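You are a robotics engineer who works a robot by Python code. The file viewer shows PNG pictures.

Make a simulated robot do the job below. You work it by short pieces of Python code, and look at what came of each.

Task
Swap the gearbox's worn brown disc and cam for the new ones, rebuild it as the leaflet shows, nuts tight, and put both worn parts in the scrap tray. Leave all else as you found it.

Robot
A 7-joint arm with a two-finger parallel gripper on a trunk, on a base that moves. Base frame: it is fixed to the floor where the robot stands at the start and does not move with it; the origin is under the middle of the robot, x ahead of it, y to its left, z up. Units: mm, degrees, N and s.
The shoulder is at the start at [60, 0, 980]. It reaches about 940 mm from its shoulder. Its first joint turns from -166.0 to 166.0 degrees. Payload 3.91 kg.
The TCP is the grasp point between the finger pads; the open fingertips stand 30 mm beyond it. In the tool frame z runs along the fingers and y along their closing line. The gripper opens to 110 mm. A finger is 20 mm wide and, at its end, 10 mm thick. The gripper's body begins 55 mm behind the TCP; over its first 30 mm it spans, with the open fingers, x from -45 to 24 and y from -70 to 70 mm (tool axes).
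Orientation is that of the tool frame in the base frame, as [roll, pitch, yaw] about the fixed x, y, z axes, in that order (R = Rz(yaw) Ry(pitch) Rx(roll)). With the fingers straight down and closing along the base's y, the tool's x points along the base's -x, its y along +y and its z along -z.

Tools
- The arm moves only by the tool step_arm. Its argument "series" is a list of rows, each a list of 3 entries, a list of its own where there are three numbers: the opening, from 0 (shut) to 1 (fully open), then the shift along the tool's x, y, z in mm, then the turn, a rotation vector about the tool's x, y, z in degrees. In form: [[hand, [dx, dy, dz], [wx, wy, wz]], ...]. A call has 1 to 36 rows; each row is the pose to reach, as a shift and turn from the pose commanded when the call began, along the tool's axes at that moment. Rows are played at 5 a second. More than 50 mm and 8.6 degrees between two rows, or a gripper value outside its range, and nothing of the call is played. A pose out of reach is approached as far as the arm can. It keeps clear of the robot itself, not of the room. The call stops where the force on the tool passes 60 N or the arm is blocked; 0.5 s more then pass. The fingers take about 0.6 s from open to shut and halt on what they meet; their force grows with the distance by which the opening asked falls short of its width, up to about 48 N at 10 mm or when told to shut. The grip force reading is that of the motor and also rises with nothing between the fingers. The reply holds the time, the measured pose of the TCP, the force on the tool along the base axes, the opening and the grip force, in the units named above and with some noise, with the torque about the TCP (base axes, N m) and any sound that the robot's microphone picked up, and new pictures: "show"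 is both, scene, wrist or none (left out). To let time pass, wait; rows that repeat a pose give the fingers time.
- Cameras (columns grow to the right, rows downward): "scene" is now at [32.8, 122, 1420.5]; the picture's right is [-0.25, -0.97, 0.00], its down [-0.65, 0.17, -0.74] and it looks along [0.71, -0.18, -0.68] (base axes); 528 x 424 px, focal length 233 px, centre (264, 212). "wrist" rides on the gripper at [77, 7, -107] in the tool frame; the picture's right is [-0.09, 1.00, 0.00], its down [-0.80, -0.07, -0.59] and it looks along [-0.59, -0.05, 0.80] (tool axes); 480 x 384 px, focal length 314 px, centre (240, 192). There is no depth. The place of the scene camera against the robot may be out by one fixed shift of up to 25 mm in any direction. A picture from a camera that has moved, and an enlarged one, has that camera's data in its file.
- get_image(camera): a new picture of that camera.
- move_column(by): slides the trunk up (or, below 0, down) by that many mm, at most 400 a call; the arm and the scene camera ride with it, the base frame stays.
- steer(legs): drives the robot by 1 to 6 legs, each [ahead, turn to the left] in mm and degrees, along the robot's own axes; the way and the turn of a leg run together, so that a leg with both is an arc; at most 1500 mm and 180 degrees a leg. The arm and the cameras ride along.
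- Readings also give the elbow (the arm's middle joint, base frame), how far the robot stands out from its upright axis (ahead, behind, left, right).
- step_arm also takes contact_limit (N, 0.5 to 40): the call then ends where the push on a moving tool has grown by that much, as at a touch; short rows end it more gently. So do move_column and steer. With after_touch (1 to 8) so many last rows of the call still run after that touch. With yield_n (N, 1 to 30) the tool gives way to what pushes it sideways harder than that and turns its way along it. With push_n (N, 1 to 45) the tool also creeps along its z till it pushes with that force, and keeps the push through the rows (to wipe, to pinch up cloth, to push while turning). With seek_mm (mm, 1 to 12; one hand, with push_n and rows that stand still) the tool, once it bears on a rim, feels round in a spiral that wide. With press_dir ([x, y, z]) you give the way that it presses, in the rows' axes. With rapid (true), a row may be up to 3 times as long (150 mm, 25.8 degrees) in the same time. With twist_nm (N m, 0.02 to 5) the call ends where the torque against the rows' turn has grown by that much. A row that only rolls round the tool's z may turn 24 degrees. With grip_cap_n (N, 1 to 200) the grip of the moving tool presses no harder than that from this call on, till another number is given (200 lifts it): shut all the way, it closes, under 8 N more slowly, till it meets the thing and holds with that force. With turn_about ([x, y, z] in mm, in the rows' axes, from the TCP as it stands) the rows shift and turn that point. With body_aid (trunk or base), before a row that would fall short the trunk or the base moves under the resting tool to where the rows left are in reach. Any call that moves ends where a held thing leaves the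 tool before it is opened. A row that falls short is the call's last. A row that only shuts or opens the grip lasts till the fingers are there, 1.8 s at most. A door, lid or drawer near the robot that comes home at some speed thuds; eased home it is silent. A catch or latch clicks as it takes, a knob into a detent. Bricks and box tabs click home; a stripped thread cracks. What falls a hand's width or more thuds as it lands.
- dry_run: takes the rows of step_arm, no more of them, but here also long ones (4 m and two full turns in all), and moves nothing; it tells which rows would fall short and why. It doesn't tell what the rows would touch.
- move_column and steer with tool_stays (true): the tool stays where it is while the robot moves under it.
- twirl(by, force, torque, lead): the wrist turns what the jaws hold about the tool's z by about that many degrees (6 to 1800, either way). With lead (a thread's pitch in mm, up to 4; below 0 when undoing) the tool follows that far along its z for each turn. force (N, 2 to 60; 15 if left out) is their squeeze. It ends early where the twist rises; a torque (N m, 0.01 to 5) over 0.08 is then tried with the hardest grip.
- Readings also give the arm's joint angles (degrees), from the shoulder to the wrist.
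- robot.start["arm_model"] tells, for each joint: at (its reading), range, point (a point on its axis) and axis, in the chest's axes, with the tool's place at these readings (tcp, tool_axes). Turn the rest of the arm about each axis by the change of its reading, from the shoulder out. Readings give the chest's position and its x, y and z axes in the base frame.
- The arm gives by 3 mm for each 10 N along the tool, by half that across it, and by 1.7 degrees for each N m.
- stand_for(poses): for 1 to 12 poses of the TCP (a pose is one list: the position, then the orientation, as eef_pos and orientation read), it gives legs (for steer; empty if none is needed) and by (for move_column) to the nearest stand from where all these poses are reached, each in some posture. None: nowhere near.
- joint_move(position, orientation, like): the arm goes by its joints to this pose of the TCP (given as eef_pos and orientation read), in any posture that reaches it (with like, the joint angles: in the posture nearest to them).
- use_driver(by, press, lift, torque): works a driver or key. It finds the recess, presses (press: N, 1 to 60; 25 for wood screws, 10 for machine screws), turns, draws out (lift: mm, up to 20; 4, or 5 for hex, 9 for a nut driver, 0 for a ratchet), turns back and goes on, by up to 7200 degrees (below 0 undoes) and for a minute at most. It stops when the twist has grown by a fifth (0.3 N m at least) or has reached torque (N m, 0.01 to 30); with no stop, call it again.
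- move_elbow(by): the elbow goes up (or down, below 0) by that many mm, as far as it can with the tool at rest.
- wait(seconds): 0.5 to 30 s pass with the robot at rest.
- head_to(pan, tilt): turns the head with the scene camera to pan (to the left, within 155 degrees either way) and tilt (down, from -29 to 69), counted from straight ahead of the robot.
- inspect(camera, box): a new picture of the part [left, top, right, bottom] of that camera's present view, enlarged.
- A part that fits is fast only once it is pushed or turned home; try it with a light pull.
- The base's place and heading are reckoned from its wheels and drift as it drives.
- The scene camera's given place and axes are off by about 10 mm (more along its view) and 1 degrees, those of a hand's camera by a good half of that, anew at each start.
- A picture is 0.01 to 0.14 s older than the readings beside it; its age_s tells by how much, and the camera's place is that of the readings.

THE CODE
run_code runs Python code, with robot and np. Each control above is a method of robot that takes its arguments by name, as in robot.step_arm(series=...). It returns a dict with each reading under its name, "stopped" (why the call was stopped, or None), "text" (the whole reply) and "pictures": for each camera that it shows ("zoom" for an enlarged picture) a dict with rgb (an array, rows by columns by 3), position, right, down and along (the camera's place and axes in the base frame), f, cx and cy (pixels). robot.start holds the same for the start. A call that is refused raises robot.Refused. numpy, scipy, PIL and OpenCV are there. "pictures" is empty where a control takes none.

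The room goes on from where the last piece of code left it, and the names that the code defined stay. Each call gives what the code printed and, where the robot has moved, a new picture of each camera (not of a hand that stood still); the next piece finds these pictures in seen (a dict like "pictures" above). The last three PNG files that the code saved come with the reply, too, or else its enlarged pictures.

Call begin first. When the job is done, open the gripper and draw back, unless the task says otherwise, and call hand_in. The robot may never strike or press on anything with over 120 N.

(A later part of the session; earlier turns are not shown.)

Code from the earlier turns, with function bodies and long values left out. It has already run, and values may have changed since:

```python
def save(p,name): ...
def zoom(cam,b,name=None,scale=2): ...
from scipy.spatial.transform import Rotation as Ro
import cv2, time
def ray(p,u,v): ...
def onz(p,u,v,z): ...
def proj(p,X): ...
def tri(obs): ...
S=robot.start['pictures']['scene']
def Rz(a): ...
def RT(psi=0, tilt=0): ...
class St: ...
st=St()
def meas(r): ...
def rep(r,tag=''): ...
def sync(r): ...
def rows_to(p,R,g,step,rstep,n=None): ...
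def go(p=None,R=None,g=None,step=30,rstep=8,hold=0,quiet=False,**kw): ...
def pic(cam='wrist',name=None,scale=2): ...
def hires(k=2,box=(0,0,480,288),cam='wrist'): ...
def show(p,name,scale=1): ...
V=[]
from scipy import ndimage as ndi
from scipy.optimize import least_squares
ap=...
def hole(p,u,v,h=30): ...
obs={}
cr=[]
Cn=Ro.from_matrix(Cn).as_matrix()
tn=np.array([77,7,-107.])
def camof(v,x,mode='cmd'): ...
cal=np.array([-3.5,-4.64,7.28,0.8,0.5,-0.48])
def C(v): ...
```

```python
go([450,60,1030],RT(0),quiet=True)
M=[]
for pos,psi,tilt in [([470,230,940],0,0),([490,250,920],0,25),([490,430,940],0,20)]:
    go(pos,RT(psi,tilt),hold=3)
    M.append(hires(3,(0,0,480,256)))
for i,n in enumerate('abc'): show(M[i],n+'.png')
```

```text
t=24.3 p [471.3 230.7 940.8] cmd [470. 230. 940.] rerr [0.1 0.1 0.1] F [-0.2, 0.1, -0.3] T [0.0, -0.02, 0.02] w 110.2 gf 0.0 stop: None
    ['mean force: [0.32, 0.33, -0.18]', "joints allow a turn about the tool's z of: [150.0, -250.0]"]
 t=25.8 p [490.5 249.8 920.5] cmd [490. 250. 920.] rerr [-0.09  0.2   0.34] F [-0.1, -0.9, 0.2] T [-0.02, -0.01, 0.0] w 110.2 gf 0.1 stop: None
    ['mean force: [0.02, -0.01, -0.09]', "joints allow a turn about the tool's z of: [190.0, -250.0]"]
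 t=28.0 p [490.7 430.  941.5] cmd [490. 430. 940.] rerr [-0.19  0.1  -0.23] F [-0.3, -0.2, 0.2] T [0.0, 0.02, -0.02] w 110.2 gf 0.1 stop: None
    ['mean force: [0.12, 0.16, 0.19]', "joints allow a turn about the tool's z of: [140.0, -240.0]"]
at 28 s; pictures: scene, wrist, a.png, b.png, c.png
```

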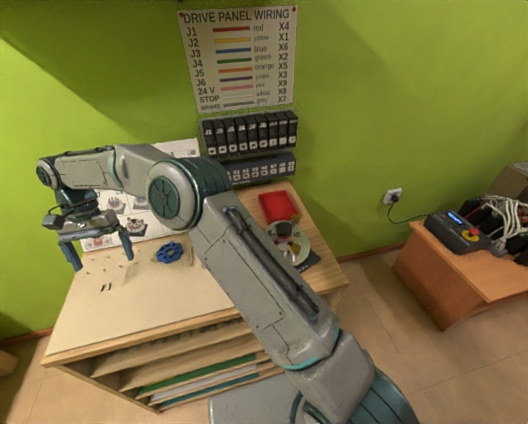

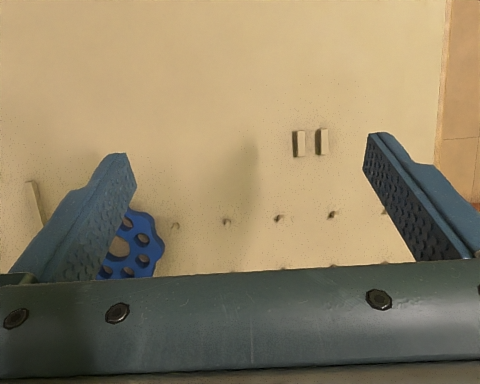

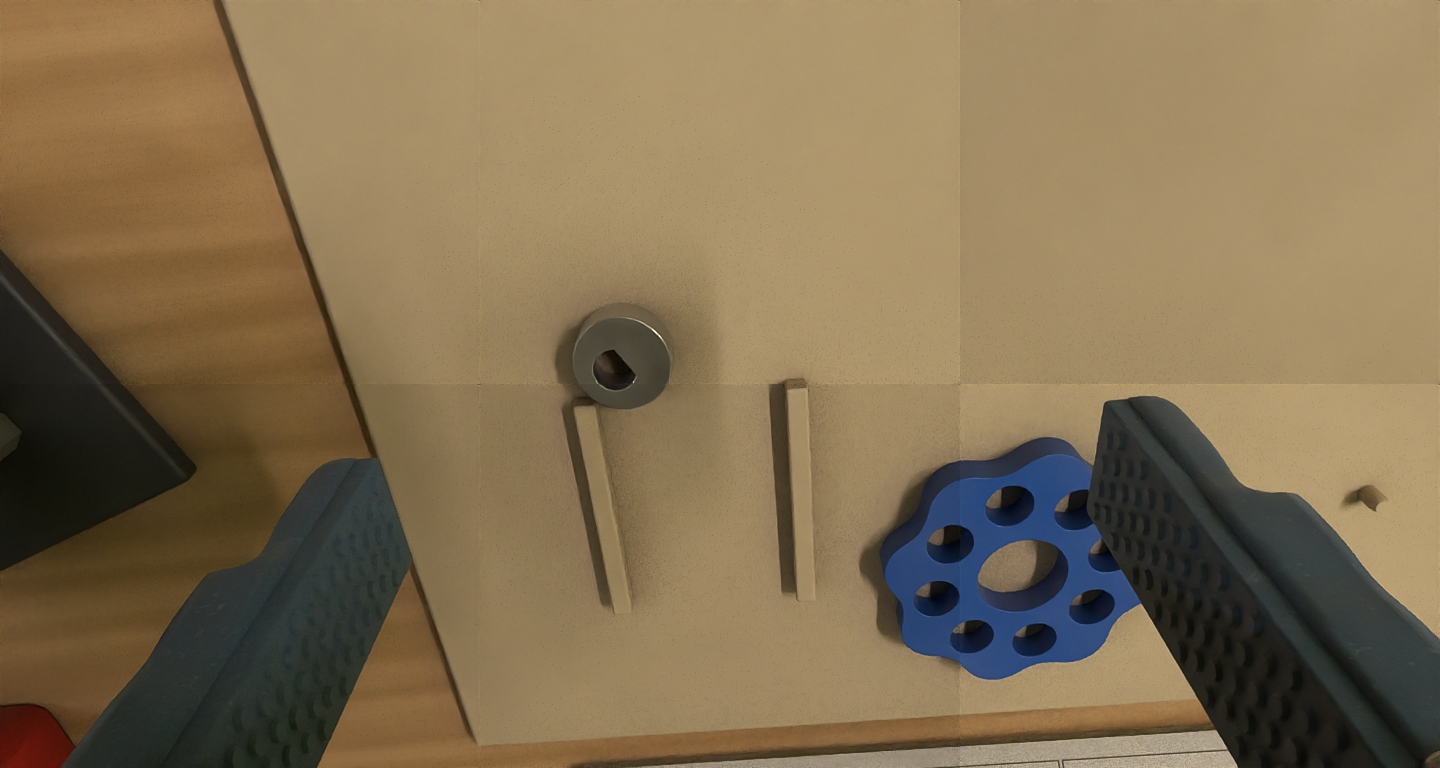

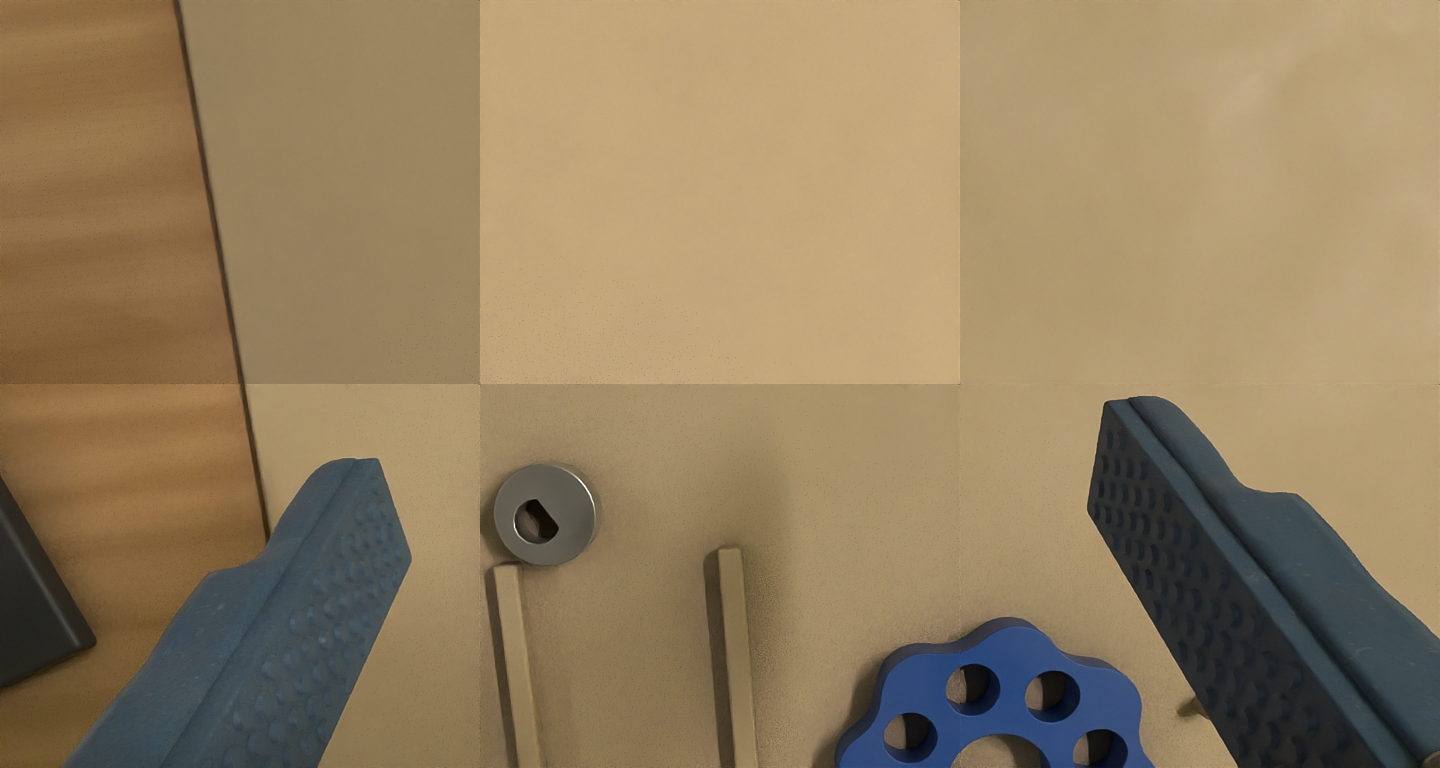

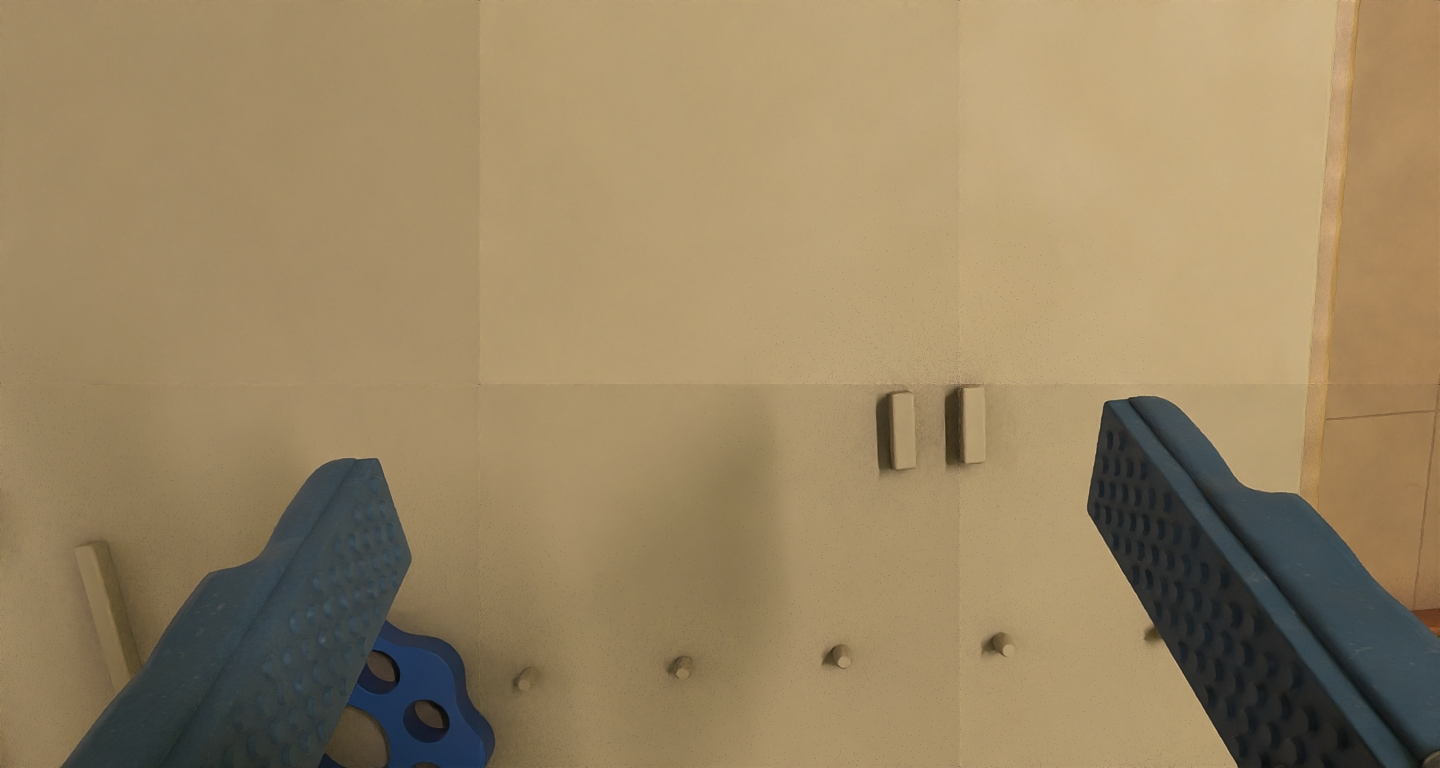

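```python
print('cam hole',tri([(C(M[0]),615,370),(C(M[1]),536,521)]))
print('rail end',tri([(C(M[0]),797,388),(C(M[1]),730,551),(C(M[2]),92,545)]))
go([410,300,900],RT(0),g=0.2,quiet=True)
go([410,300,862],hold=2)
F1=hires(3,(160,128,320,256))
r=go([410,300,825],step=4,contact_limit=3)
r=robot.wait(seconds=1); rep(r)
show(F1,'a.png',2)
```

```text
cam hole (array([491.59, 198.57, 814.58]), [0.08037181710327067, 0.08037181710324726])
rail end (array([504.45, 245.  , 805.12]), [0.10354684031242353, 0.844105679463225, 0.8592794368882803])
 t=30.8 p [408.9 299.1 861.5] cmd [410. 300. 862.] rerr [ 0.1 -0.2  0. ] F [-0.3, 0.4, -0.5] T [0.0, -0.02, -0.01] w 21.9 gf 0.1 stop: None
    ['mean force: [0.02, 0.38, -0.55]', "joints allow a turn about the tool's z of: [180.0, -270.0]"]
 t=33.0 p [411.7 300.  838.4] cmd [411.7 300.  838.4] rerr [0. 0. 0.] F [-0.1, -0.5, 0.9] T [0.0, -0.01, -0.02] w 21.9 gf 0.0 stop: stopped in row 9: the force on the tool changed by as much as was asked; the commanded pose now lies on the row's line, as far along as the tool got
    ["joints allow a turn about the tool's z of: [180.0, -270.0]", "stopped in row 9: the force on the tool changed by as much as was asked; the commanded pose now lies on the row's line, as far along as the tool got"]
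 t=34.0 p [411.7 300.  838.4] cmd [411.7 300.  838.4] rerr [0. 0. 0.] F [0.0, 0.9, 0.9] T [0.0, 0.02, 0.03] w 21.9 gf 0.7 stop: None
    ['mean force: [0.03, -0.12, 0.56]']
at 34 s; pictures: scene, wrist, a.png
```

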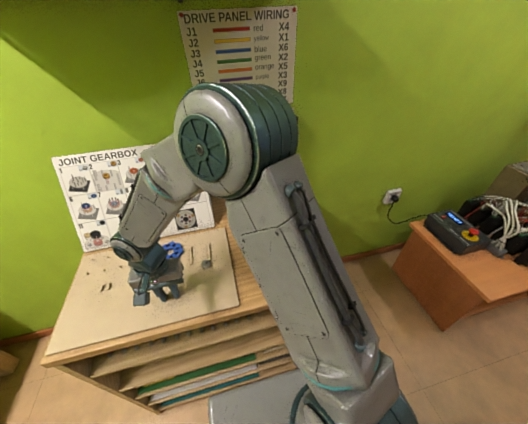

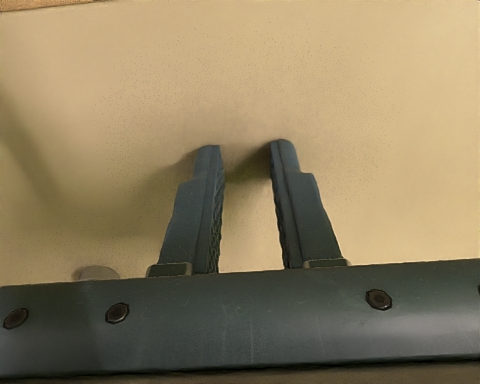

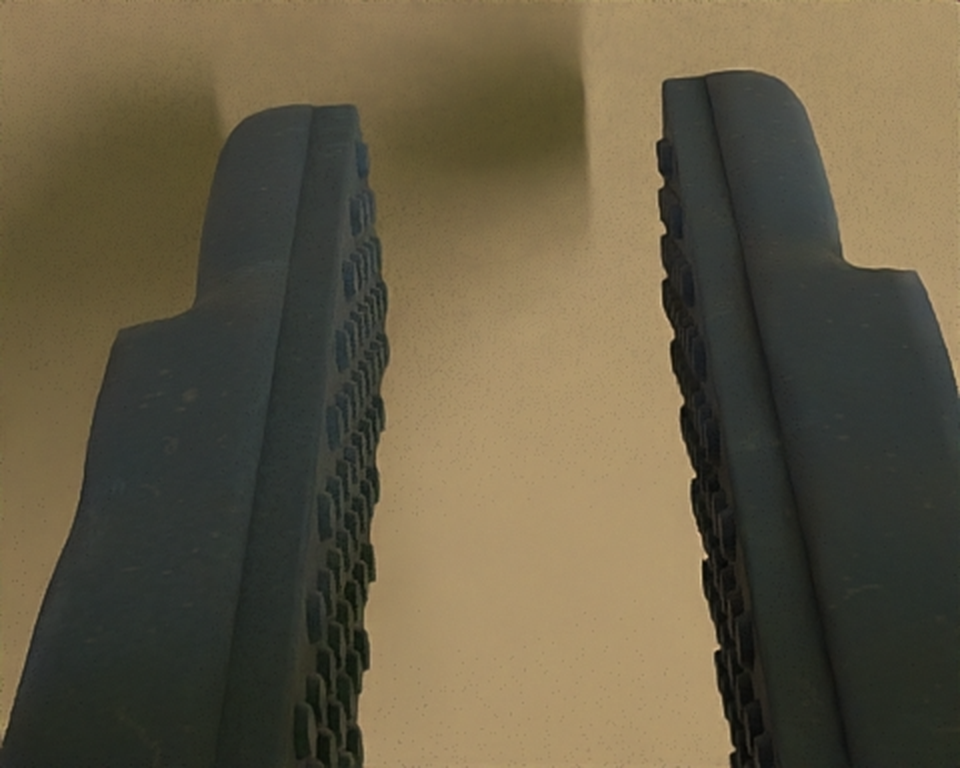

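```python
st.p=np.array([410,300,838.4]); st.R=RT(0)
def go(p=None,R=None,g=None,step=30,rstep=8,hold=0,quiet=False,**kw):
    p=st.p.copy() if p is None else np.asarray(p,float); R=st.R if R is None else R; g=st.g if g is None else g
    rows=rows_to(p,R,g,step,rstep)
    if len(rows)+hold>36:
        n=len(rows); k=30
        pm=st.p+(p-st.p)*k/n; Rm=st.R@Ro.from_rotvec(rows[k-1][2],degrees=True).as_matrix()
        r=go(pm,Rm,g,step*1.001,rstep*1.001,0,True,**kw)
        if r['stopped']: return r
        return go(p,R,g,step,rstep,hold,quiet,**kw)
    rows+= [rows[-1]]*hold
    r=robot.step_arm(series=rows,**kw); st.last=r; st.g=g
    if r['stopped']:
        if "on the row's line" in r['stopped'] and np.linalg.norm(p-st.p)>0.01 and np.allclose(R,st.R,atol=1e-6):
            u=(p-st.p)/np.linalg.norm(p-st.p); st.p=st.p+u*(u@(meas(r)[0]-st.p))
        else: sync(r)
    else: st.p=p.copy(); st.R=R.copy()
    if not quiet or r['stopped']: rep(r)
    return r
def rep(r,tag=''):
    p,R=meas(r)
    e=Ro.from_matrix(R@st.R.T).as_rotvec(degrees=True)
    skip=('clock','eef_pos','orientation','ft_force','ft_torque','width','grasp_force','joint angles','elbow','trunk travel left (down, up)','robot x, y, heading','stands out','chest position','chest axes','head pan, tilt',"joints allow a turn about the tool's z of")
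    extra=[l for l in r['text'].split('\n') if l.split(':')[0] not in skip]
    print(tag,'t=%.1f'%r['clock'],'cmd',st.p,'d',p-st.p,'r',e,'F',r['ft_force'],'T',r['ft_torque'],'w',r['width'],'gf',r['grasp_force'],extra)
go([410,300,900],g=1,quiet=True)
D=[]
for pos,psi,tilt in [([535,310,890],0,0),([560,310,880],0,25),([550,280,890],60,0),([550,340,890],-60,0),([500,310,950],0,0)]:
    go(pos,RT(psi,tilt),hold=3)
    D.append(hires(3,(80,0,400,256)))
show(np.vstack([np.hstack([D[0]['rgb'],D[1]['rgb']]),np.hstack([D[2]['rgb'],D[3]['rgb']])]),'a.png',0.75); show(D[4],'b.png')
```

```text
t=36.7 cmd [535. 310. 890.] d [-0.7  0.1 -1. ] r [ 0.1 -0.  -0.1] F [-0.3, 0.2, 1.0] T [-0.03, 0.0, 0.03] w 109.6 gf 0.0 ['mean force: [0.21, 0.38, 0.02]']
 t=38.2 cmd [560. 310. 880.] d [ 0.8  0.5 -0.6] r [0.09 0.   0.06] F [0.5, -0.7, -0.5] T [0.03, 0.02, 0.0] w 109.6 gf 0.0 ['mean force: [-0.12, 0.23, 0.15]']
 t=40.8 cmd [550. 280. 890.] d [-0.1 -0.5 -0.6] r [-0.22  0.01  0.1 ] F [0.8, -0.9, 0.0] T [0.0, 0.0, -0.01] w 109.6 gf 0.0 ['mean force: [-0.01, -0.04, -0.2]']
 t=44.4 cmd [550. 340. 890.] d [-0.1  0.  -0.9] r [0.04 0.14 0.  ] F [0.0, 0.6, -0.9] T [0.0, 0.01, -0.01] w 109.6 gf 0.0 ['mean force: [-0.17, 0.02, -0.3]']
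 t=46.7 cmd [500. 310. 950.] d [ 0.4  0.7 -0.7] r [-0.3 -0.1 -0.1] F [0.4, -1.0, 0.0] T [0.0, -0.01, -0.01] w 109.6 gf 0.0 ['mean force: [-0.49, 0.1, 0.06]']
at 47 s; pictures: scene, wrist, a.png, b.png
```

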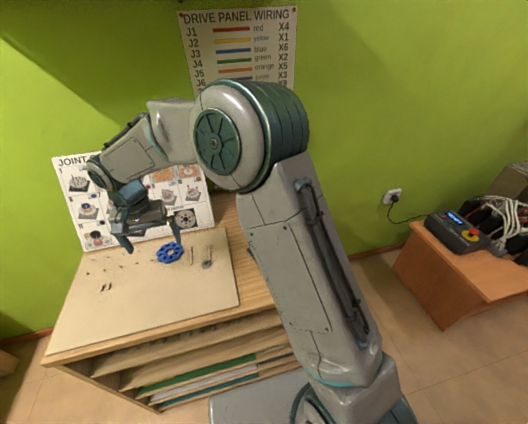

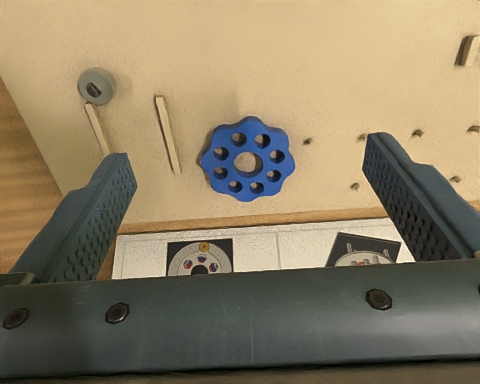

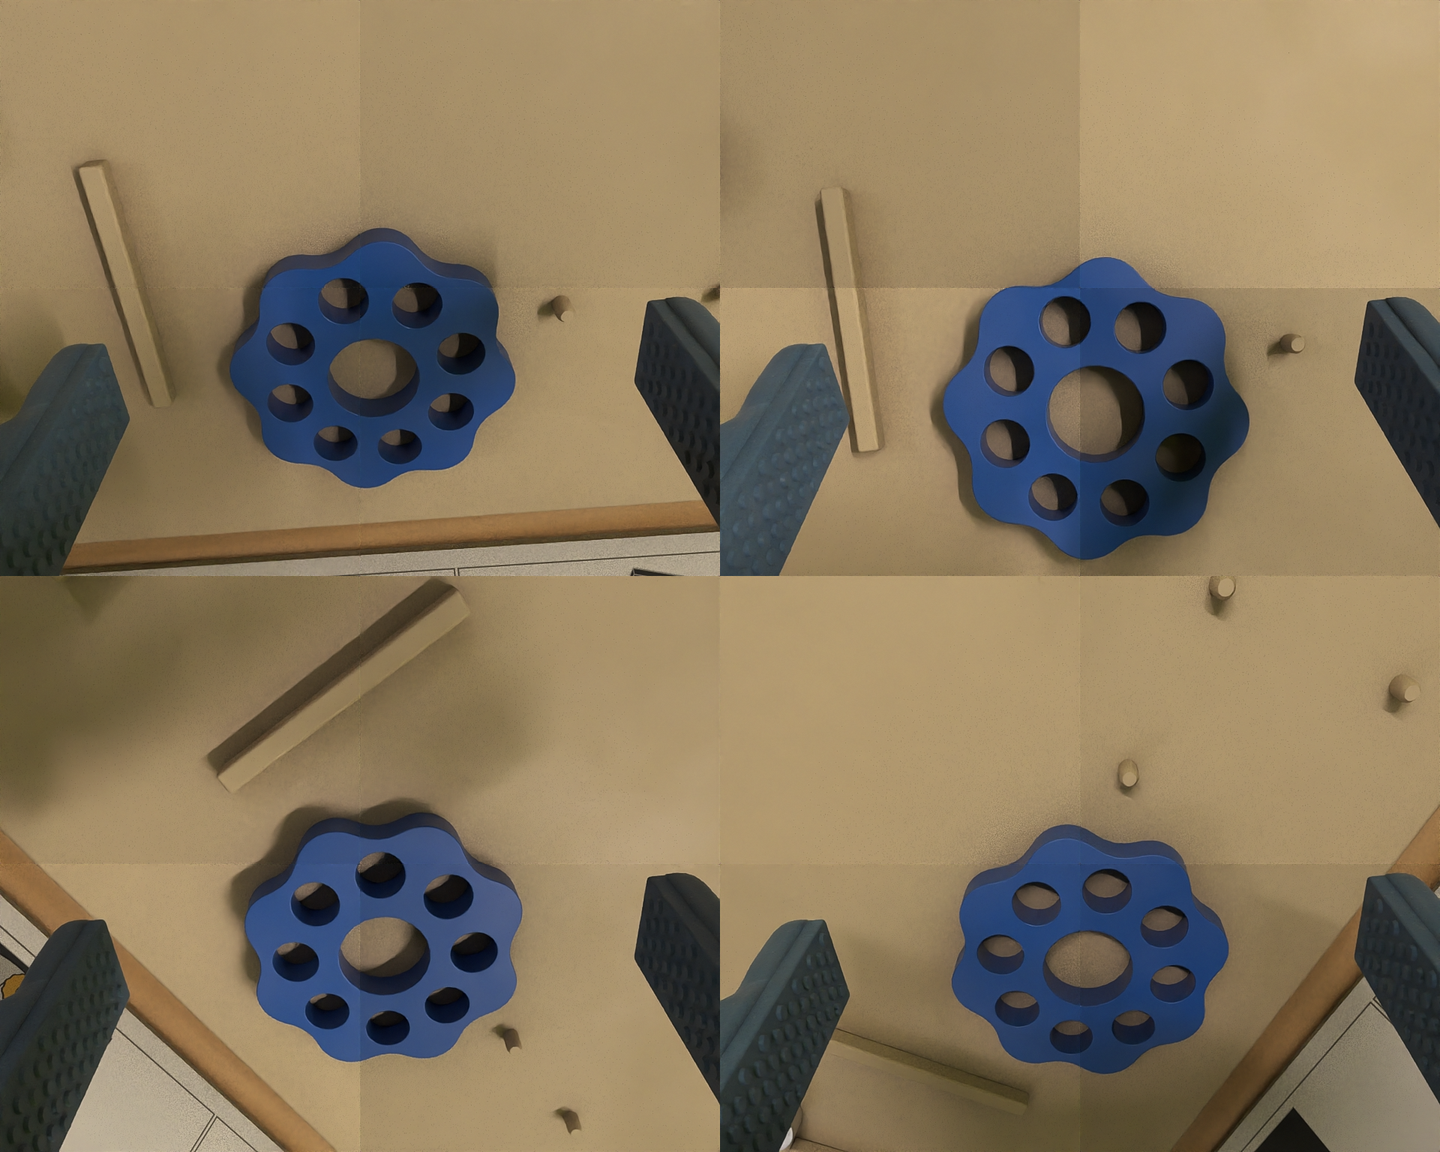

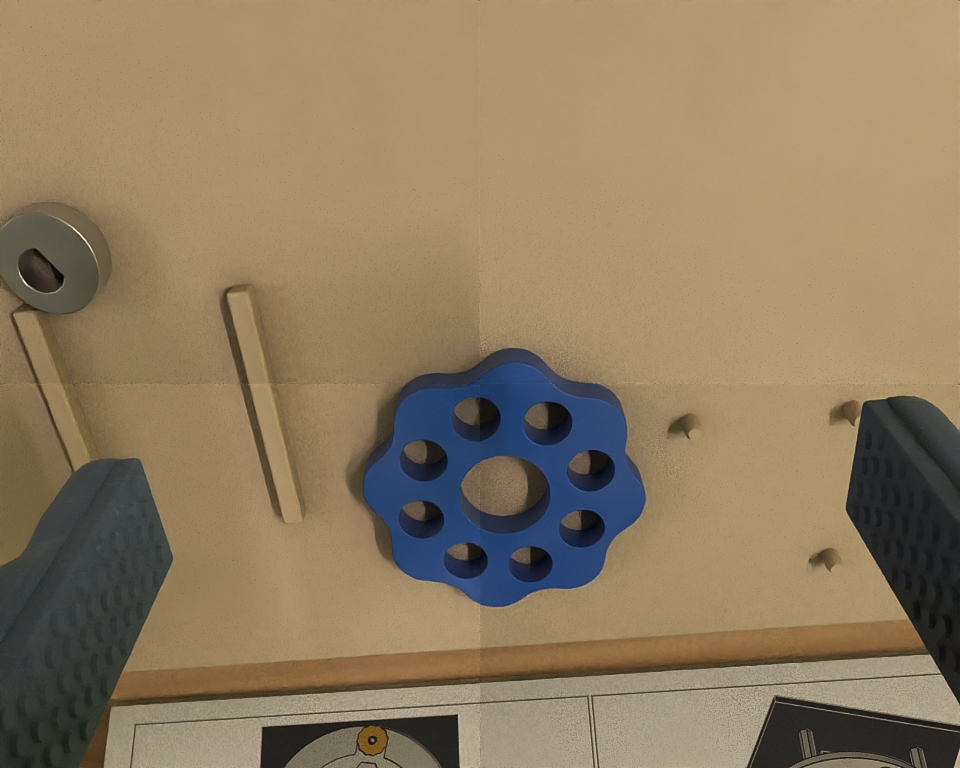

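```python
def onz_many(p,uv,z):
    uv=np.asarray(uv,float)
    d=np.array(p['along'])[None]+np.outer((uv[:,0]-p['cx'])/p['f'],p['right'])+np.outer((uv[:,1]-p['cy'])/p['f'],p['down'])
    o=np.array(p['position']); return o+d*((z-o[2])/d[:,2])[:,None]
def samp(img,uv):
    return ndi.map_coordinates(img,[uv[...,1]-0.5,uv[...,0]-0.5],order=1,mode='nearest')
def circ(c,r,z,n=72,a=None):
    a=np.linspace(0,2*np.pi,n,endpoint=False) if a is None else a
    return np.c_[c[0]+r*np.cos(a),c[1]+r*np.sin(a),np.full(len(a),z)]
def fitc(P):
    A=np.c_[2*P[:,:2],np.ones(len(P))]; s=np.linalg.lstsq(A,(P[:,:2]**2).sum(1),rcond=None)[0]
    x=np.r_[s[:2],np.sqrt(s[2]+s[0]**2+s[1]**2)]
    s=least_squares(lambda x:np.linalg.norm(P[:,:2]-x[:2],axis=1)-x[2],x,loss='cauchy',f_scale=0.1)
    return s.x
def ortho(p,c,z,half=60,res=8):
    # picture up = +x, left = +y
    n=int(2*half*res); g=(np.arange(n)+0.5)/res-half
    X=np.stack([c[0]-g[:,None]+0*g[None],c[1]-g[None]+0*g[:,None],np.full((n,n),z)],-1)
    uv=proj(p,X).astype(np.float32)-0.5
    return cv2.remap(p['rgb'],uv[...,0],uv[...,1],cv2.INTER_CUBIC)
cc=[(375/.75,377/.75),((1095-720)/.75,413/.75),(385/.75,(955-576)/.75),((1087-720)/.75,(966-576)/.75),(505,494)]
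X,e=tri([(C(D[i]),*cc[i]) for i in range(5)]); print(X,e)
show(np.hstack([ortho(C(D[i]),X,X[2],45,5) for i in (0,1,2)]),'a.png')
hs=onz_many(C(D[4]),[(476,419),(548,423),(591,470),(582,528),(531,564),(465,560),(421,519),(423,460)],X[2]); print(hs-X,np.linalg.norm(hs-X,axis=1),np.degrees(np.arctan2((hs-X)[:,1],(hs-X)[:,0])))
Xd=X
```

```text
[564.6  308.6  818.54] [0.7901213606167334, 0.46378826059410894, 0.6141566425244023, 0.6424577609126674, 0.7461224030148116]
[[-24.44  -5.71   0.  ]
 [-21.74  13.6    0.  ]
 [ -6.33  25.06   0.  ]
 [ 12.75  22.29   0.  ]
 [ 24.38   6.9    0.  ]
 [ 21.39 -12.65   0.  ]
 [  6.03 -24.09   0.  ]
 [-13.12 -21.35   0.  ]] [25.1  25.64 25.85 25.68 25.34 24.85 24.83 25.06] [-166.85  147.98  104.18   60.22   15.81  -30.59  -75.95 -121.57]
at 47 s; pictures: a.png
```

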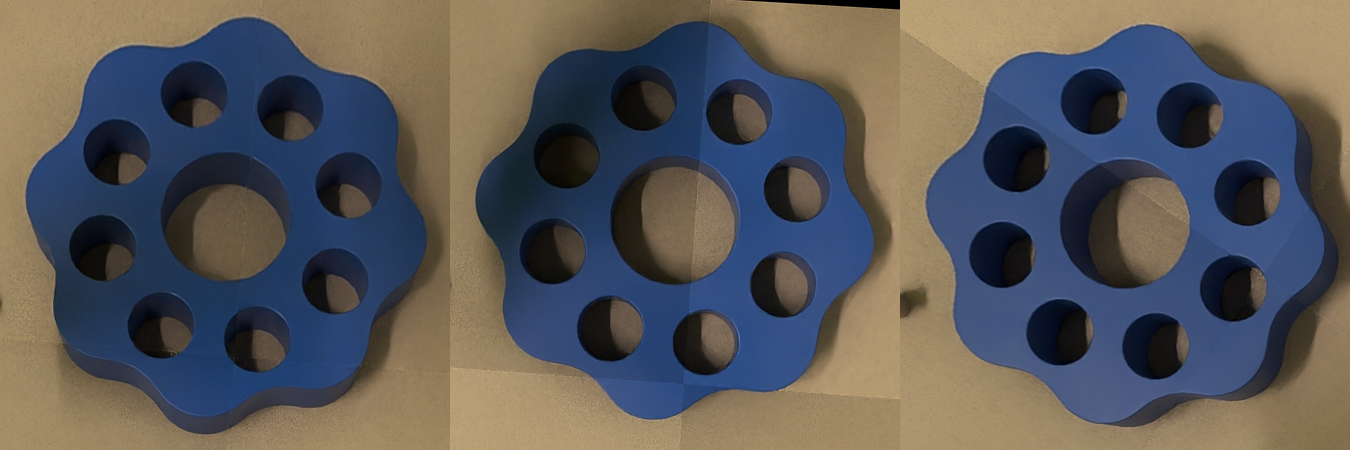

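```python
def edgepts(p,c,r,z,feat=None,win=1.2,sign=0,a=None,n=90,sig=0.8):
    # radial edge search; sign>0: feature rises outward
    img=p['rgb'].astype(float)
    a=np.linspace(0,2*np.pi,n,endpoint=False) if a is None else np.radians(a)
    rr=np.arange(r-win,r+win+1e-6,0.04)
    X=np.stack([c[0]+np.outer(np.cos(a),rr),c[1]+np.outer(np.sin(a),rr),np.full((len(a),len(rr)),z)],-1)
    uv=proj(p,X)
    H,Wd=img.shape[:2]
    ok=((uv[...,0]>2)&(uv[...,0]<Wd-2)&(uv[...,1]>2)&(uv[...,1]<H-2)).all(1)
    if feat is None:
        G=np.sqrt(sum(ndi.gaussian_filter1d(samp(ndi.gaussian_filter(img[...,k],sig),uv),1.5,axis=1,order=1)**2 for k in range(3)))
    else:
        G=ndi.gaussian_filter1d(samp(ndi.gaussian_filter(feat(img),sig),uv),1.5,axis=1,order=1)
        G=np.abs(G) if sign==0 else G*sign
    k=G.argmax(1); ok&=(k>2)&(k<len(rr)-3); s=G.max(1)
    i=np.arange(len(a))
    return uv[i,k][ok],X[i,k][ok],s[ok]
fb=lambda im: im[...,2]-0.5*im[...,0]
E=[]
for i in range(5):
    p=C(D[i]); 
    c0=Xd[:2]
    for it in range(2):
        uv,X,s=edgepts(p,c0,12.8,818.5,fb,1.3,1); f=fitc(X); c0=f[:2]
    E.append((i,8,uv)); out=[f]
    for j in range(8):
        a=np.radians(14.3+45*j); c1=c0+25.3*np.array([np.cos(a),np.sin(a)])
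        uv,X,s=edgepts(p,c1,6.5,818.5,fb,1.0,1,n=40); f=fitc(X); E.append((i,j,uv)); out.append(f)
    out=np.array(out); print(i,out[0],out[1:].mean(0),np.linalg.norm(out[1:,:2]-out[1:,:2].mean(0),axis=1))
tipobs=[(M[0],(377,459),(10,-55.4,30)),(M[0],(411,560),(-10,-55.4,30)),(M[0],(1104,402),(10,55.4,30)),(M[0],(1088,512),(-10,55.4,30)),(F1,(178,53),(10,-11.3,30)),(F1,(331.5,40),(10,11.3,30))]
def res(x,parts=False):
    cal=x[:6]; N=x[6:15].reshape(3,3); cx,cy,z,a0,R1,r1,r0=x[15:22]
    r1_=np.concatenate([proj(camof(V[i],cal),N[j])-obs[i,j] for (i,j) in obs])*0.22
    cams=[camof(d,cal) for d in D]; r2=[]
    for i,j,uv in E:
        P=onz_many(cams[i],uv,z)
        if j==8: c,r=np.array([cx,cy]),r0
        else: a=np.radians(a0+45*j); c,r=np.array([cx,cy])+R1*np.array([np.cos(a),np.sin(a)]),r1
        r2.append((np.linalg.norm(P[:,:2]-c,axis=1)-r)*0.25)
    r2=np.concatenate(r2)
    r3=np.concatenate([proj(camof(v,cal),v['cmd']+v['cR']@np.array(t))-uv for v,uv,t in tipobs])*0.2
    if parts: return r1_,r2/0.25,r3
    return np.r_[r1_,r2,r3*wt]
for wt in (0,0.3):
    s=least_squares(res,np.r_[cal,[402.88,-43.98,916.37,488.06,29.46,916.06,509.04,-80.88,916.],Xd,14.3,25.3,6.5,12.8],loss='soft_l1',f_scale=0.2)
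    a,b,c=res(s.x,True); print(s.x); print(np.sqrt((a**2).mean()),np.median(abs(b)),c)
```

```text
0 [566.24 308.39  12.96] [566.24 308.42   6.61] [25.3  25.34 25.38 25.32 25.3  25.39 25.38 25.28]
1 [565.53 308.65  12.88] [565.54 308.63   6.57] [25.2  25.25 25.22 25.24 25.21 25.22 25.21 25.19]
2 [564.84 308.61  12.95] [564.83 308.62   6.6 ] [25.26 25.24 25.29 25.3  25.26 25.25 25.3  25.28]
3 [564.9  307.14  12.86] [564.91 307.16   6.58] [25.22 25.17 25.13 25.18 25.2  25.13 25.13 25.16]
4 [564.7  309.11  12.92] [564.73 309.13   6.57] [25.28 25.32 25.32 25.23 25.24 25.32 25.28 25.19]
[ -0.17  -2.05   7.65   0.15  -0.34   1.18 402.39 -42.27 915.37 490.56  28.87 915.79 508.25 -83.21 915.35 564.56 308.13 818.74  12.31  25.44   6.64
  13.01]
0.3198493392693555 0.22883037961288322 [-0.16  0.75  0.73  1.24 -0.94 -2.53 -0.91 -1.83 -0.36 -0.53 -1.58 -0.93]
[ -0.42  -2.31   8.08   0.15  -0.26   0.92 402.52 -42.58 915.42 490.13  28.85 915.82 508.32 -82.89 915.45 564.56 308.13 818.74  12.6   25.38   6.62
  12.98]
0.31194569119656557 0.23557918593302318 [-0.31  0.37  0.51  0.96 -0.5  -2.27 -0.64 -1.51 -0.25 -0.67 -1.35 -0.94]
at 47 s; pictures: none, as the robot has not moved
```

```python
for v in V+M+D:
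    Cw=np.array([v['right'],v['down'],v['along']]).T
    e=Ro.from_matrix(Cw@(v['cR']@Cn).T).as_rotvec(degrees=True)
    print(v['cmd'],'camdev(base)',v['position']-v['cmd']-v['cR']@tn,'rot',e,'| read',v['tp']-v['cmd'],Ro.from_matrix(v['tR']@v['cR'].T).as_rotvec(degrees=True))
for i in range(3):
    p=robot.get_image(camera='wrist')['pictures']['wrist']; print(p['position'],np.array(p['along'])*100)
print(robot.wait(seconds=0.5)['text'])
p=robot.get_image(camera='wrist')['pictures']['wrist']; print(p['position'],np.array(p['along'])*100)
```

```text
[ 428.8  -41.3 1060.1] camdev(base) [0.9 0.9 0.9] rot [0.07 0.03 0.05] | read [ 0.1  0.2 -0.1] [-0.1  0.1  0. ]
[ 410.  -40. 1030.] camdev(base) [1.8 2.3 2.2] rot [ 0.02 -0.07  0.01] | read [-0.7  0.8  0.6] [-0. -0.  0.]
[ 430.  -80. 1040.] camdev(base) [ 1.9 -0.5 -0.6] rot [ 0.04  0.21 -0.11] | read [ 1.4 -0.1 -0.3] [ 0.07  0.21 -0.1 ]
[ 450.  -80. 1040.] camdev(base) [2.2 0.2 0.1] rot [-0.08  0.02 -0.01] | read [-0.3  0.   0.1] [ 0.   0.  -0.1]
[ 430.  -10. 1040.] camdev(base) [1.6 0.9 1.2] rot [ 0.03 -0.17 -0.08] | read [0.4 0.7 1.2] [-0.   -0.14 -0.1 ]
[ 450.  -10. 1040.] camdev(base) [2.  1.3 1.1] rot [0.02 0.16 0.06] | read [ 0.2  0.8 -0.1] [-0.1  0.1 -0. ]
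[ 460.  -45. 1030.] camdev(base) [1.66 0.3  2.02] rot [-0.23 -0.07  0.17] | read [ 1.7  0.6 -0.4] [-0.09 -0.1   0.13]
[470. 230. 940.] camdev(base) [2.9 0.  0.7] rot [0.06 0.13 0.2 ] | read [1.3 0.7 0.8] [0.1 0.1 0.1]
[490. 250. 920.] camdev(base) [ 1.67 -0.2   1.28] rot [0.1  0.14 0.26] | read [ 0.5 -0.2  0.5] [-0.09  0.2   0.34]
[490. 430. 940.] camdev(base) [1.06 0.   1.82] rot [-0.08  0.08 -0.23] | read [0.7 0.  1.5] [-0.19  0.1  -0.23]
[535. 310. 890.] camdev(base) [ 0.5 -0.3  0.6] rot [ 0.12 -0.11 -0.06] | read [-0.7  0.1 -1. ] [ 0.1 -0.  -0.1]
[560. 310. 880.] camdev(base) [0.47 0.5  0.08] rot [ 0.18  0.01 -0.06] | read [ 0.8  0.5 -0.6] [0.09 0.   0.06]
[550. 280. 890.] camdev(base) [2.06 0.68 0.7 ] rot [-0.12  0.23  0.21] | read [-0.1 -0.5 -0.6] [-0.22  0.01  0.1 ]
[550. 340. 890.] camdev(base) [0.54 0.32 1.  ] rot [0.07 0.14 0.02] | read [-0.1  0.  -0.9] [0.04 0.14 0.  ]
[500. 310. 950.] camdev(base) [ 1.3  1.9 -0.2] rot [-0.2  -0.09  0.03] | read [ 0.4  0.7 -0.7] [-0.3 -0.1 -0.1]
[ 424.3  318.9 1056.8] [ 59.39  -5.57 -80.26]
[ 424.3  318.9 1056.8] [ 59.39  -5.57 -80.26]
[ 424.3  318.9 1056.8] [ 59.39  -5.57 -80.26]
clock: 47.2
eef_pos: [500.5, 310.9, 949.2]
orientation: [-179.7, 0.0, 179.9]
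ft_force: [0.4, -0.3, 0.2]
mean force: [0.1, 0.12, 0.05]
ft_torque: [-0.02, 0.01, 0.0]
width: 109.6
grasp_force: 0.0
joint angles: [-15.8, 31.2, 27.5, 90.9, -16.0, 61.9, 47.6]
elbow: [271.9, 76.8, 1289.1]
trunk travel left (down, up): [-426.0, 184.0]
robot x, y, heading: [0.3, 0.6, -0.1]
stands out: [557.0, 250.0, 381.0, 258.0]
chest position: [-0.0, -0.5, 980.1]
chest axes: [[1.0, 0.0, -0.0001], [0.0, 1.0, -0.0002], [0.0001, 0.0002, 1.0]]
head pan, tilt: [-14.4, 42.5]
[ 424.4  319.2 1056.7] [ 59.35  -5.62 -80.28]
at 47 s; pictures: scene, wrist
```

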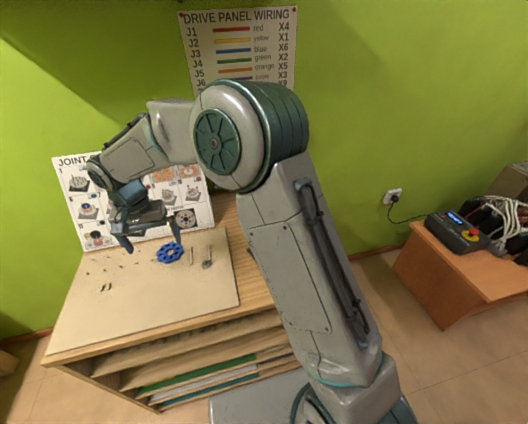

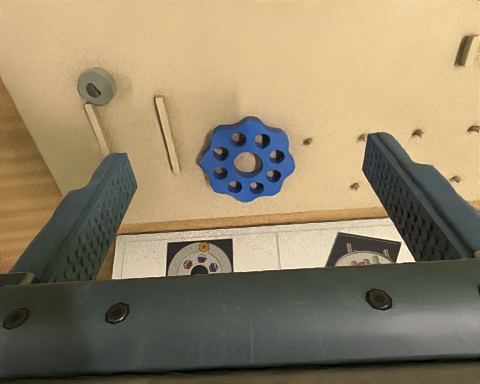

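```python
def toolpose(v,w):
    Cw=Ro.from_matrix(np.array([v['right'],v['down'],v['along']]).T).as_matrix()
    e=Ro.from_matrix(Cw@(v['cR']@Cn).T).as_rotvec()
    Rf=Ro.from_rotvec(e).as_matrix()@v['cR']
    R=Ro.from_rotvec(e*w[2]).as_matrix()@v['cR']
    d1=v['tp']-v['cmd']; d2=np.array(v['position'])-Rf@tn2-v['cmd']
    return v['cmd']+w[0]*d1+w[1]*d2,R
allv=V+M+D
tn2=np.mean([ (Ro.from_matrix(np.array([v['right'],v['down'],v['along']]).T).as_matrix()@Cn.T).T@(np.array(v['position'])-v['tp']) for v in allv],0); print(tn2)
def camof(v,x,w=(0,0,0)):
    P,R=toolpose(v,w)
    Cc=R@Cn@Ro.from_rotvec(x[3:6],degrees=True).as_matrix()
    q=dict(v); q['position']=P+R@(tn+x[:3]); q['right'],q['down'],q['along']=Cc.T
    return q
def res(x,parts=False):
    cal=x[:6]; N=x[6:15].reshape(3,3); cx,cy,z,a0,R1,r1,r0=x[15:22]; w=x[22:25] if len(x)>22 else WW
    cv=[camof(d,cal,w) for d in V]
    r1_=np.concatenate([proj(cv[i],N[j])-obs[i,j] for (i,j) in obs])*0.22
    cams=[camof(d,cal,w) for d in D]; r2=[]
    for i,j,uv in E:
        P=onz_many(cams[i],uv,z)
        if j==8: c,r=np.array([cx,cy]),r0
        else: a=np.radians(a0+45*j); c,r=np.array([cx,cy])+R1*np.array([np.cos(a),np.sin(a)]),r1
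        r2.append((np.linalg.norm(P[:,:2]-c,axis=1)-r)*0.25)
    r2=np.concatenate(r2)
    r3=np.concatenate([proj(camof(v,cal),v['cmd']+v['cR']@np.array(t))-uv for v,uv,t in tipobs])*0.2
    if parts: return r1_,r2/0.25,r3
    return np.r_[r1_,r2,r3*wt]
x0=s.x[:22].copy(); wt=0.2
for WW in [(0,0,1),(1,0,1),(0,1,1),(0.5,0.5,1),None]:
    s=least_squares(res,x0 if WW else np.r_[x0,0.3,0.3,1],loss='soft_l1',f_scale=0.2)
    a,b,c=res(s.x,True); print(WW,s.x); print('   ',np.sqrt((a**2).mean()),np.median(abs(b)),c)
```

```text
[  76.45    7.14 -107.82]
(0, 0, 1) [ -1.15  -3.89   7.64   0.48   0.13   0.72 402.3  -42.95 914.6  489.71  29.39 914.75 508.78 -82.7  914.08 564.46 308.05 818.15  12.95  25.39   6.63
  12.99]
    0.2848957299129555 0.2922266422520696 [ 0.22 -0.1   0.83  0.68  0.14 -2.11 -0.16 -1.33  0.52 -0.91 -0.55 -1.04]
(1, 0, 1) [ -2.66  -2.     8.76   1.07  -0.55   1.85 402.1  -41.53 909.65 492.23  29.59 909.89 508.7  -84.04 908.96 564.38 308.09 814.01  11.62  25.48   6.66
  13.04]
    0.3909739308053162 0.3630960985280507 [-1.02  2.57  0.2   3.36  0.05 -2.79  0.37 -1.57 -0.59  0.49 -1.43 -0.33]
(0, 1, 1) [ -2.04   1.11   5.26   0.61  -1.26   2.64 403.85 -40.18 914.07 495.26  29.06 914.11 509.8  -84.9  913.79 565.15 308.83 819.74  10.63  25.38   6.64
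  12.99]
    0.6287021867620224 0.43042643901263355 [-1.07  1.03  0.42  1.26 -3.66 -6.28 -2.61 -5.32 -2.35 -1.76 -3.95 -2.97]
(0.5, 0.5, 1) [ -2.77  -0.51   7.6    0.84  -0.89   2.27 403.3  -40.64 912.42 493.6   29.07 912.59 508.96 -84.01 912.23 564.78 308.47 816.98  11.11  25.33   6.62
  12.96]
    0.38120296705574247 0.39946988993393306 [-1.42  1.71  0.    2.32 -1.46 -4.78 -0.81 -3.57 -1.58 -0.79 -2.65 -1.84]
None [  0.72  -0.42   7.81  -0.29  -0.72   1.38 402.85 -42.02 917.15 490.9   28.22 918.43 507.73 -83.34 917.75 564.72 308.27 820.25  11.98  25.41   6.63
  12.99  -0.19   0.06  -1.09]
    0.4956371611756146 0.16622935980751086 [-0.61  0.86  0.47  1.12 -1.83 -3.01 -1.63 -2.37 -1.17 -0.63 -2.48 -1.15]
at 47 s; pictures: none, as the robot has not moved
```

```python
def cam2(v,x,dp=np.zeros(3),dr=np.zeros(3),fs=0):
    R=Ro.from_rotvec(dr,degrees=True).as_matrix()@v['cR']; P=v['cmd']+dp
    Cc=R@Cn@Ro.from_rotvec(x[3:6],degrees=True).as_matrix()
    q=dict(v); q['position']=P+R@(tn+x[:3]); q['right'],q['down'],q['along']=Cc.T; q['f']=v['f']*(1+fs/100)
    return q
def und(v,uv,k):
    uv=np.asarray(uv,float); c=np.array([v['cx'],v['cy']]); n=(uv-c)/v['f']
    return c+v['f']*n*(1+k*(n**2).sum(-1,keepdims=True))
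def res(x,parts=False):
    cal=x[:6]; N=x[6:15].reshape(3,3); cx,cy,z,a0,R1,r1,r0=x[15:22]; k,fs=x[22:24]*useK; pe=x[24:].reshape(12,6)
    cv=[cam2(d,cal,pe[i,:3],pe[i,3:],fs) for i,d in enumerate(V)]
    r1_=np.concatenate([proj(cv[i],N[j])-und(V[i],obs[i,j],k) for (i,j) in obs])/0.3
    cams=[cam2(d,cal,pe[7+i,:3],pe[7+i,3:],fs) for i,d in enumerate(D)]; r2=[]
    for i,j,uv in E:
        P=onz_many(cams[i],und(D[i],uv,k),z)
        if j==8: c,r=np.array([cx,cy]),r0
        else: a=np.radians(a0+45*j); c,r=np.array([cx,cy])+R1*np.array([np.cos(a),np.sin(a)]),r1
        r2.append((np.linalg.norm(P[:,:2]-c,axis=1)-r)/0.15)
    r2=np.concatenate(r2)
    r3=np.concatenate([proj(cam2(v,cal,fs=fs),v['cmd']+v['cR']@np.array(t))-und(v,uv,k) for v,uv,t in tipobs])/4
    r4=(pe/np.array([.4,.4,.4,.12,.12,.12])).ravel()
    if parts: return r1_*0.3,r2*0.15,r3*4,pe
    return np.r_[r1_,r2,r3,r4,x[22:24]*0.01]
for useK in (np.array([0,0]),np.array([1,1])):
    s=least_squares(res,np.r_[x0,0,0,np.zeros(72)],loss='soft_l1',f_scale=1.5,max_nfev=30)
    a,b,c,pe=res(s.x,True); print(s.cost,s.x[:24],s.x[22]*100); print('   ',np.sqrt((a**2).mean()),np.median(abs(b)),c); print(pe)
    print(np.sqrt(np.diag(np.linalg.inv(s.jac.T@s.jac)))[:24])
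    if not useK[0]: sA=s
```

```text
184.83883886585102 [ -1.27  -3.37   8.63   0.44   0.11  -0.16 402.34 -43.88 913.86 488.74  29.51 913.83 509.02 -81.95 913.92 564.18 308.09 818.01  13.79  25.29   6.6
  12.93  -0.     0.  ] -2.3870893141832417e-14
    0.10856711678788741 0.03972805118317879 [-1.97 -3.61  0.05  1.19  2.84 -2.85 -0.49  1.23  1.41 -3.46 -2.87 -1.93]
[[-0.2   0.39 -0.16 -0.03  0.04  0.02]
 [-0.32  0.07  0.38  0.08 -0.05  0.03]
 [ 0.02 -0.41 -0.56  0.    0.1  -0.11]
 [-0.24  0.21 -0.46 -0.02  0.08 -0.02]
 [ 0.37 -0.1   0.21  0.01 -0.12 -0.05]
 [-0.06 -0.12  0.39 -0.06  0.03  0.03]
 [ 0.57 -0.04  0.08 -0.04 -0.1   0.15]
 [-0.42 -0.19 -0.47 -0.01 -0.01 -0.07]
 [ 0.1  -0.49  0.02  0.02  0.02 -0.07]
 [ 0.02  0.83  0.16 -0.16  0.06  0.06]
 [-0.07  0.18  0.61 -0.01  0.04  0.02]
 [ 0.35 -0.1  -0.25 -0.19 -0.04  0.04]]
[  0.44   0.47   0.7    0.06   0.15   0.21   0.29   0.31   0.75   0.46   0.42   0.81   0.42   0.39   0.8    0.31   0.28   0.74   0.25   0.11   0.03
   0.06 100.   100.  ]
183.64625402806226 [ -0.63  -3.33   7.63   0.46   0.12  -0.17 402.61 -43.89 914.14 488.56  29.11 914.14 508.77 -81.74 914.23 564.13 308.14 818.25  13.81  25.19   6.57
  12.88  -0.01   0.81] -1.0223593263113684
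    0.10877913565011597 0.03960725148379174 [-2.57 -4.02 -0.6   0.97  3.35 -3.16  0.05  1.09  1.33 -3.64 -2.94 -2.06]
[[-0.31  0.41 -0.14 -0.04  0.06  0.02]
 [-0.23  0.06  0.41  0.08 -0.04  0.03]
 [ 0.03 -0.39 -0.56  0.02  0.1  -0.1 ]
 [-0.24  0.2  -0.48 -0.02  0.06 -0.03]
 [ 0.37 -0.12  0.18 -0.   -0.12 -0.05]
 [-0.02 -0.11  0.4  -0.06  0.03  0.03]
 [ 0.51 -0.04  0.09 -0.04 -0.09  0.15]
 [-0.34 -0.17 -0.51 -0.01 -0.01 -0.07]
 [ 0.09 -0.47 -0.08  0.02  0.01 -0.07]
 [ 0.05  0.98  0.13 -0.15  0.07  0.06]
 [-0.08  0.1   0.59 -0.01  0.03  0.02]
 [ 0.26 -0.08 -0.09 -0.19 -0.05  0.04]]
[0.64 0.48 1.   0.07 0.15 0.21 0.35 0.31 0.79 0.48 0.52 0.88 0.46 0.42 0.84 0.32 0.29 0.75 0.25 0.13 0.03 0.06 0.01 0.55]
at 47 s; pictures: none, as the robot has not moved
```

```python
cal=sA.x[:6].copy()
def C(v):
    q=camof(v,cal,(0.25,0,0.7)); return q
NUT=sA.x[6:15].reshape(3,3).copy(); G=NUT.mean(0); print(G,np.linalg.norm(NUT-G,axis=1),np.degrees(np.arctan2((NUT-G)[:,1],(NUT-G)[:,0])))
go([467,200,960],RT(-90,0),quiet=True)
go([467,105,915],RT(-90,-30),hold=3)
Sd=[hires(4,(120,20,360,212))]
show(Sd[0],'a.png',1.5)
```

```text
[466.7  -32.11 913.87] [65.42 65.44 65.39] [-169.64   70.32  -49.67]
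 t=51.5 cmd [467. 105. 915.] d [1.6 1.1 0.8] r [-0.1   0.17 -0.1 ] F [0.3, -0.2, -0.3] T [0.01, -0.01, -0.01] w 109.6 gf 0.1 ['mean force: [-0.26, -0.58, -0.23]']
at 52 s; pictures: scene, wrist, a.png
```

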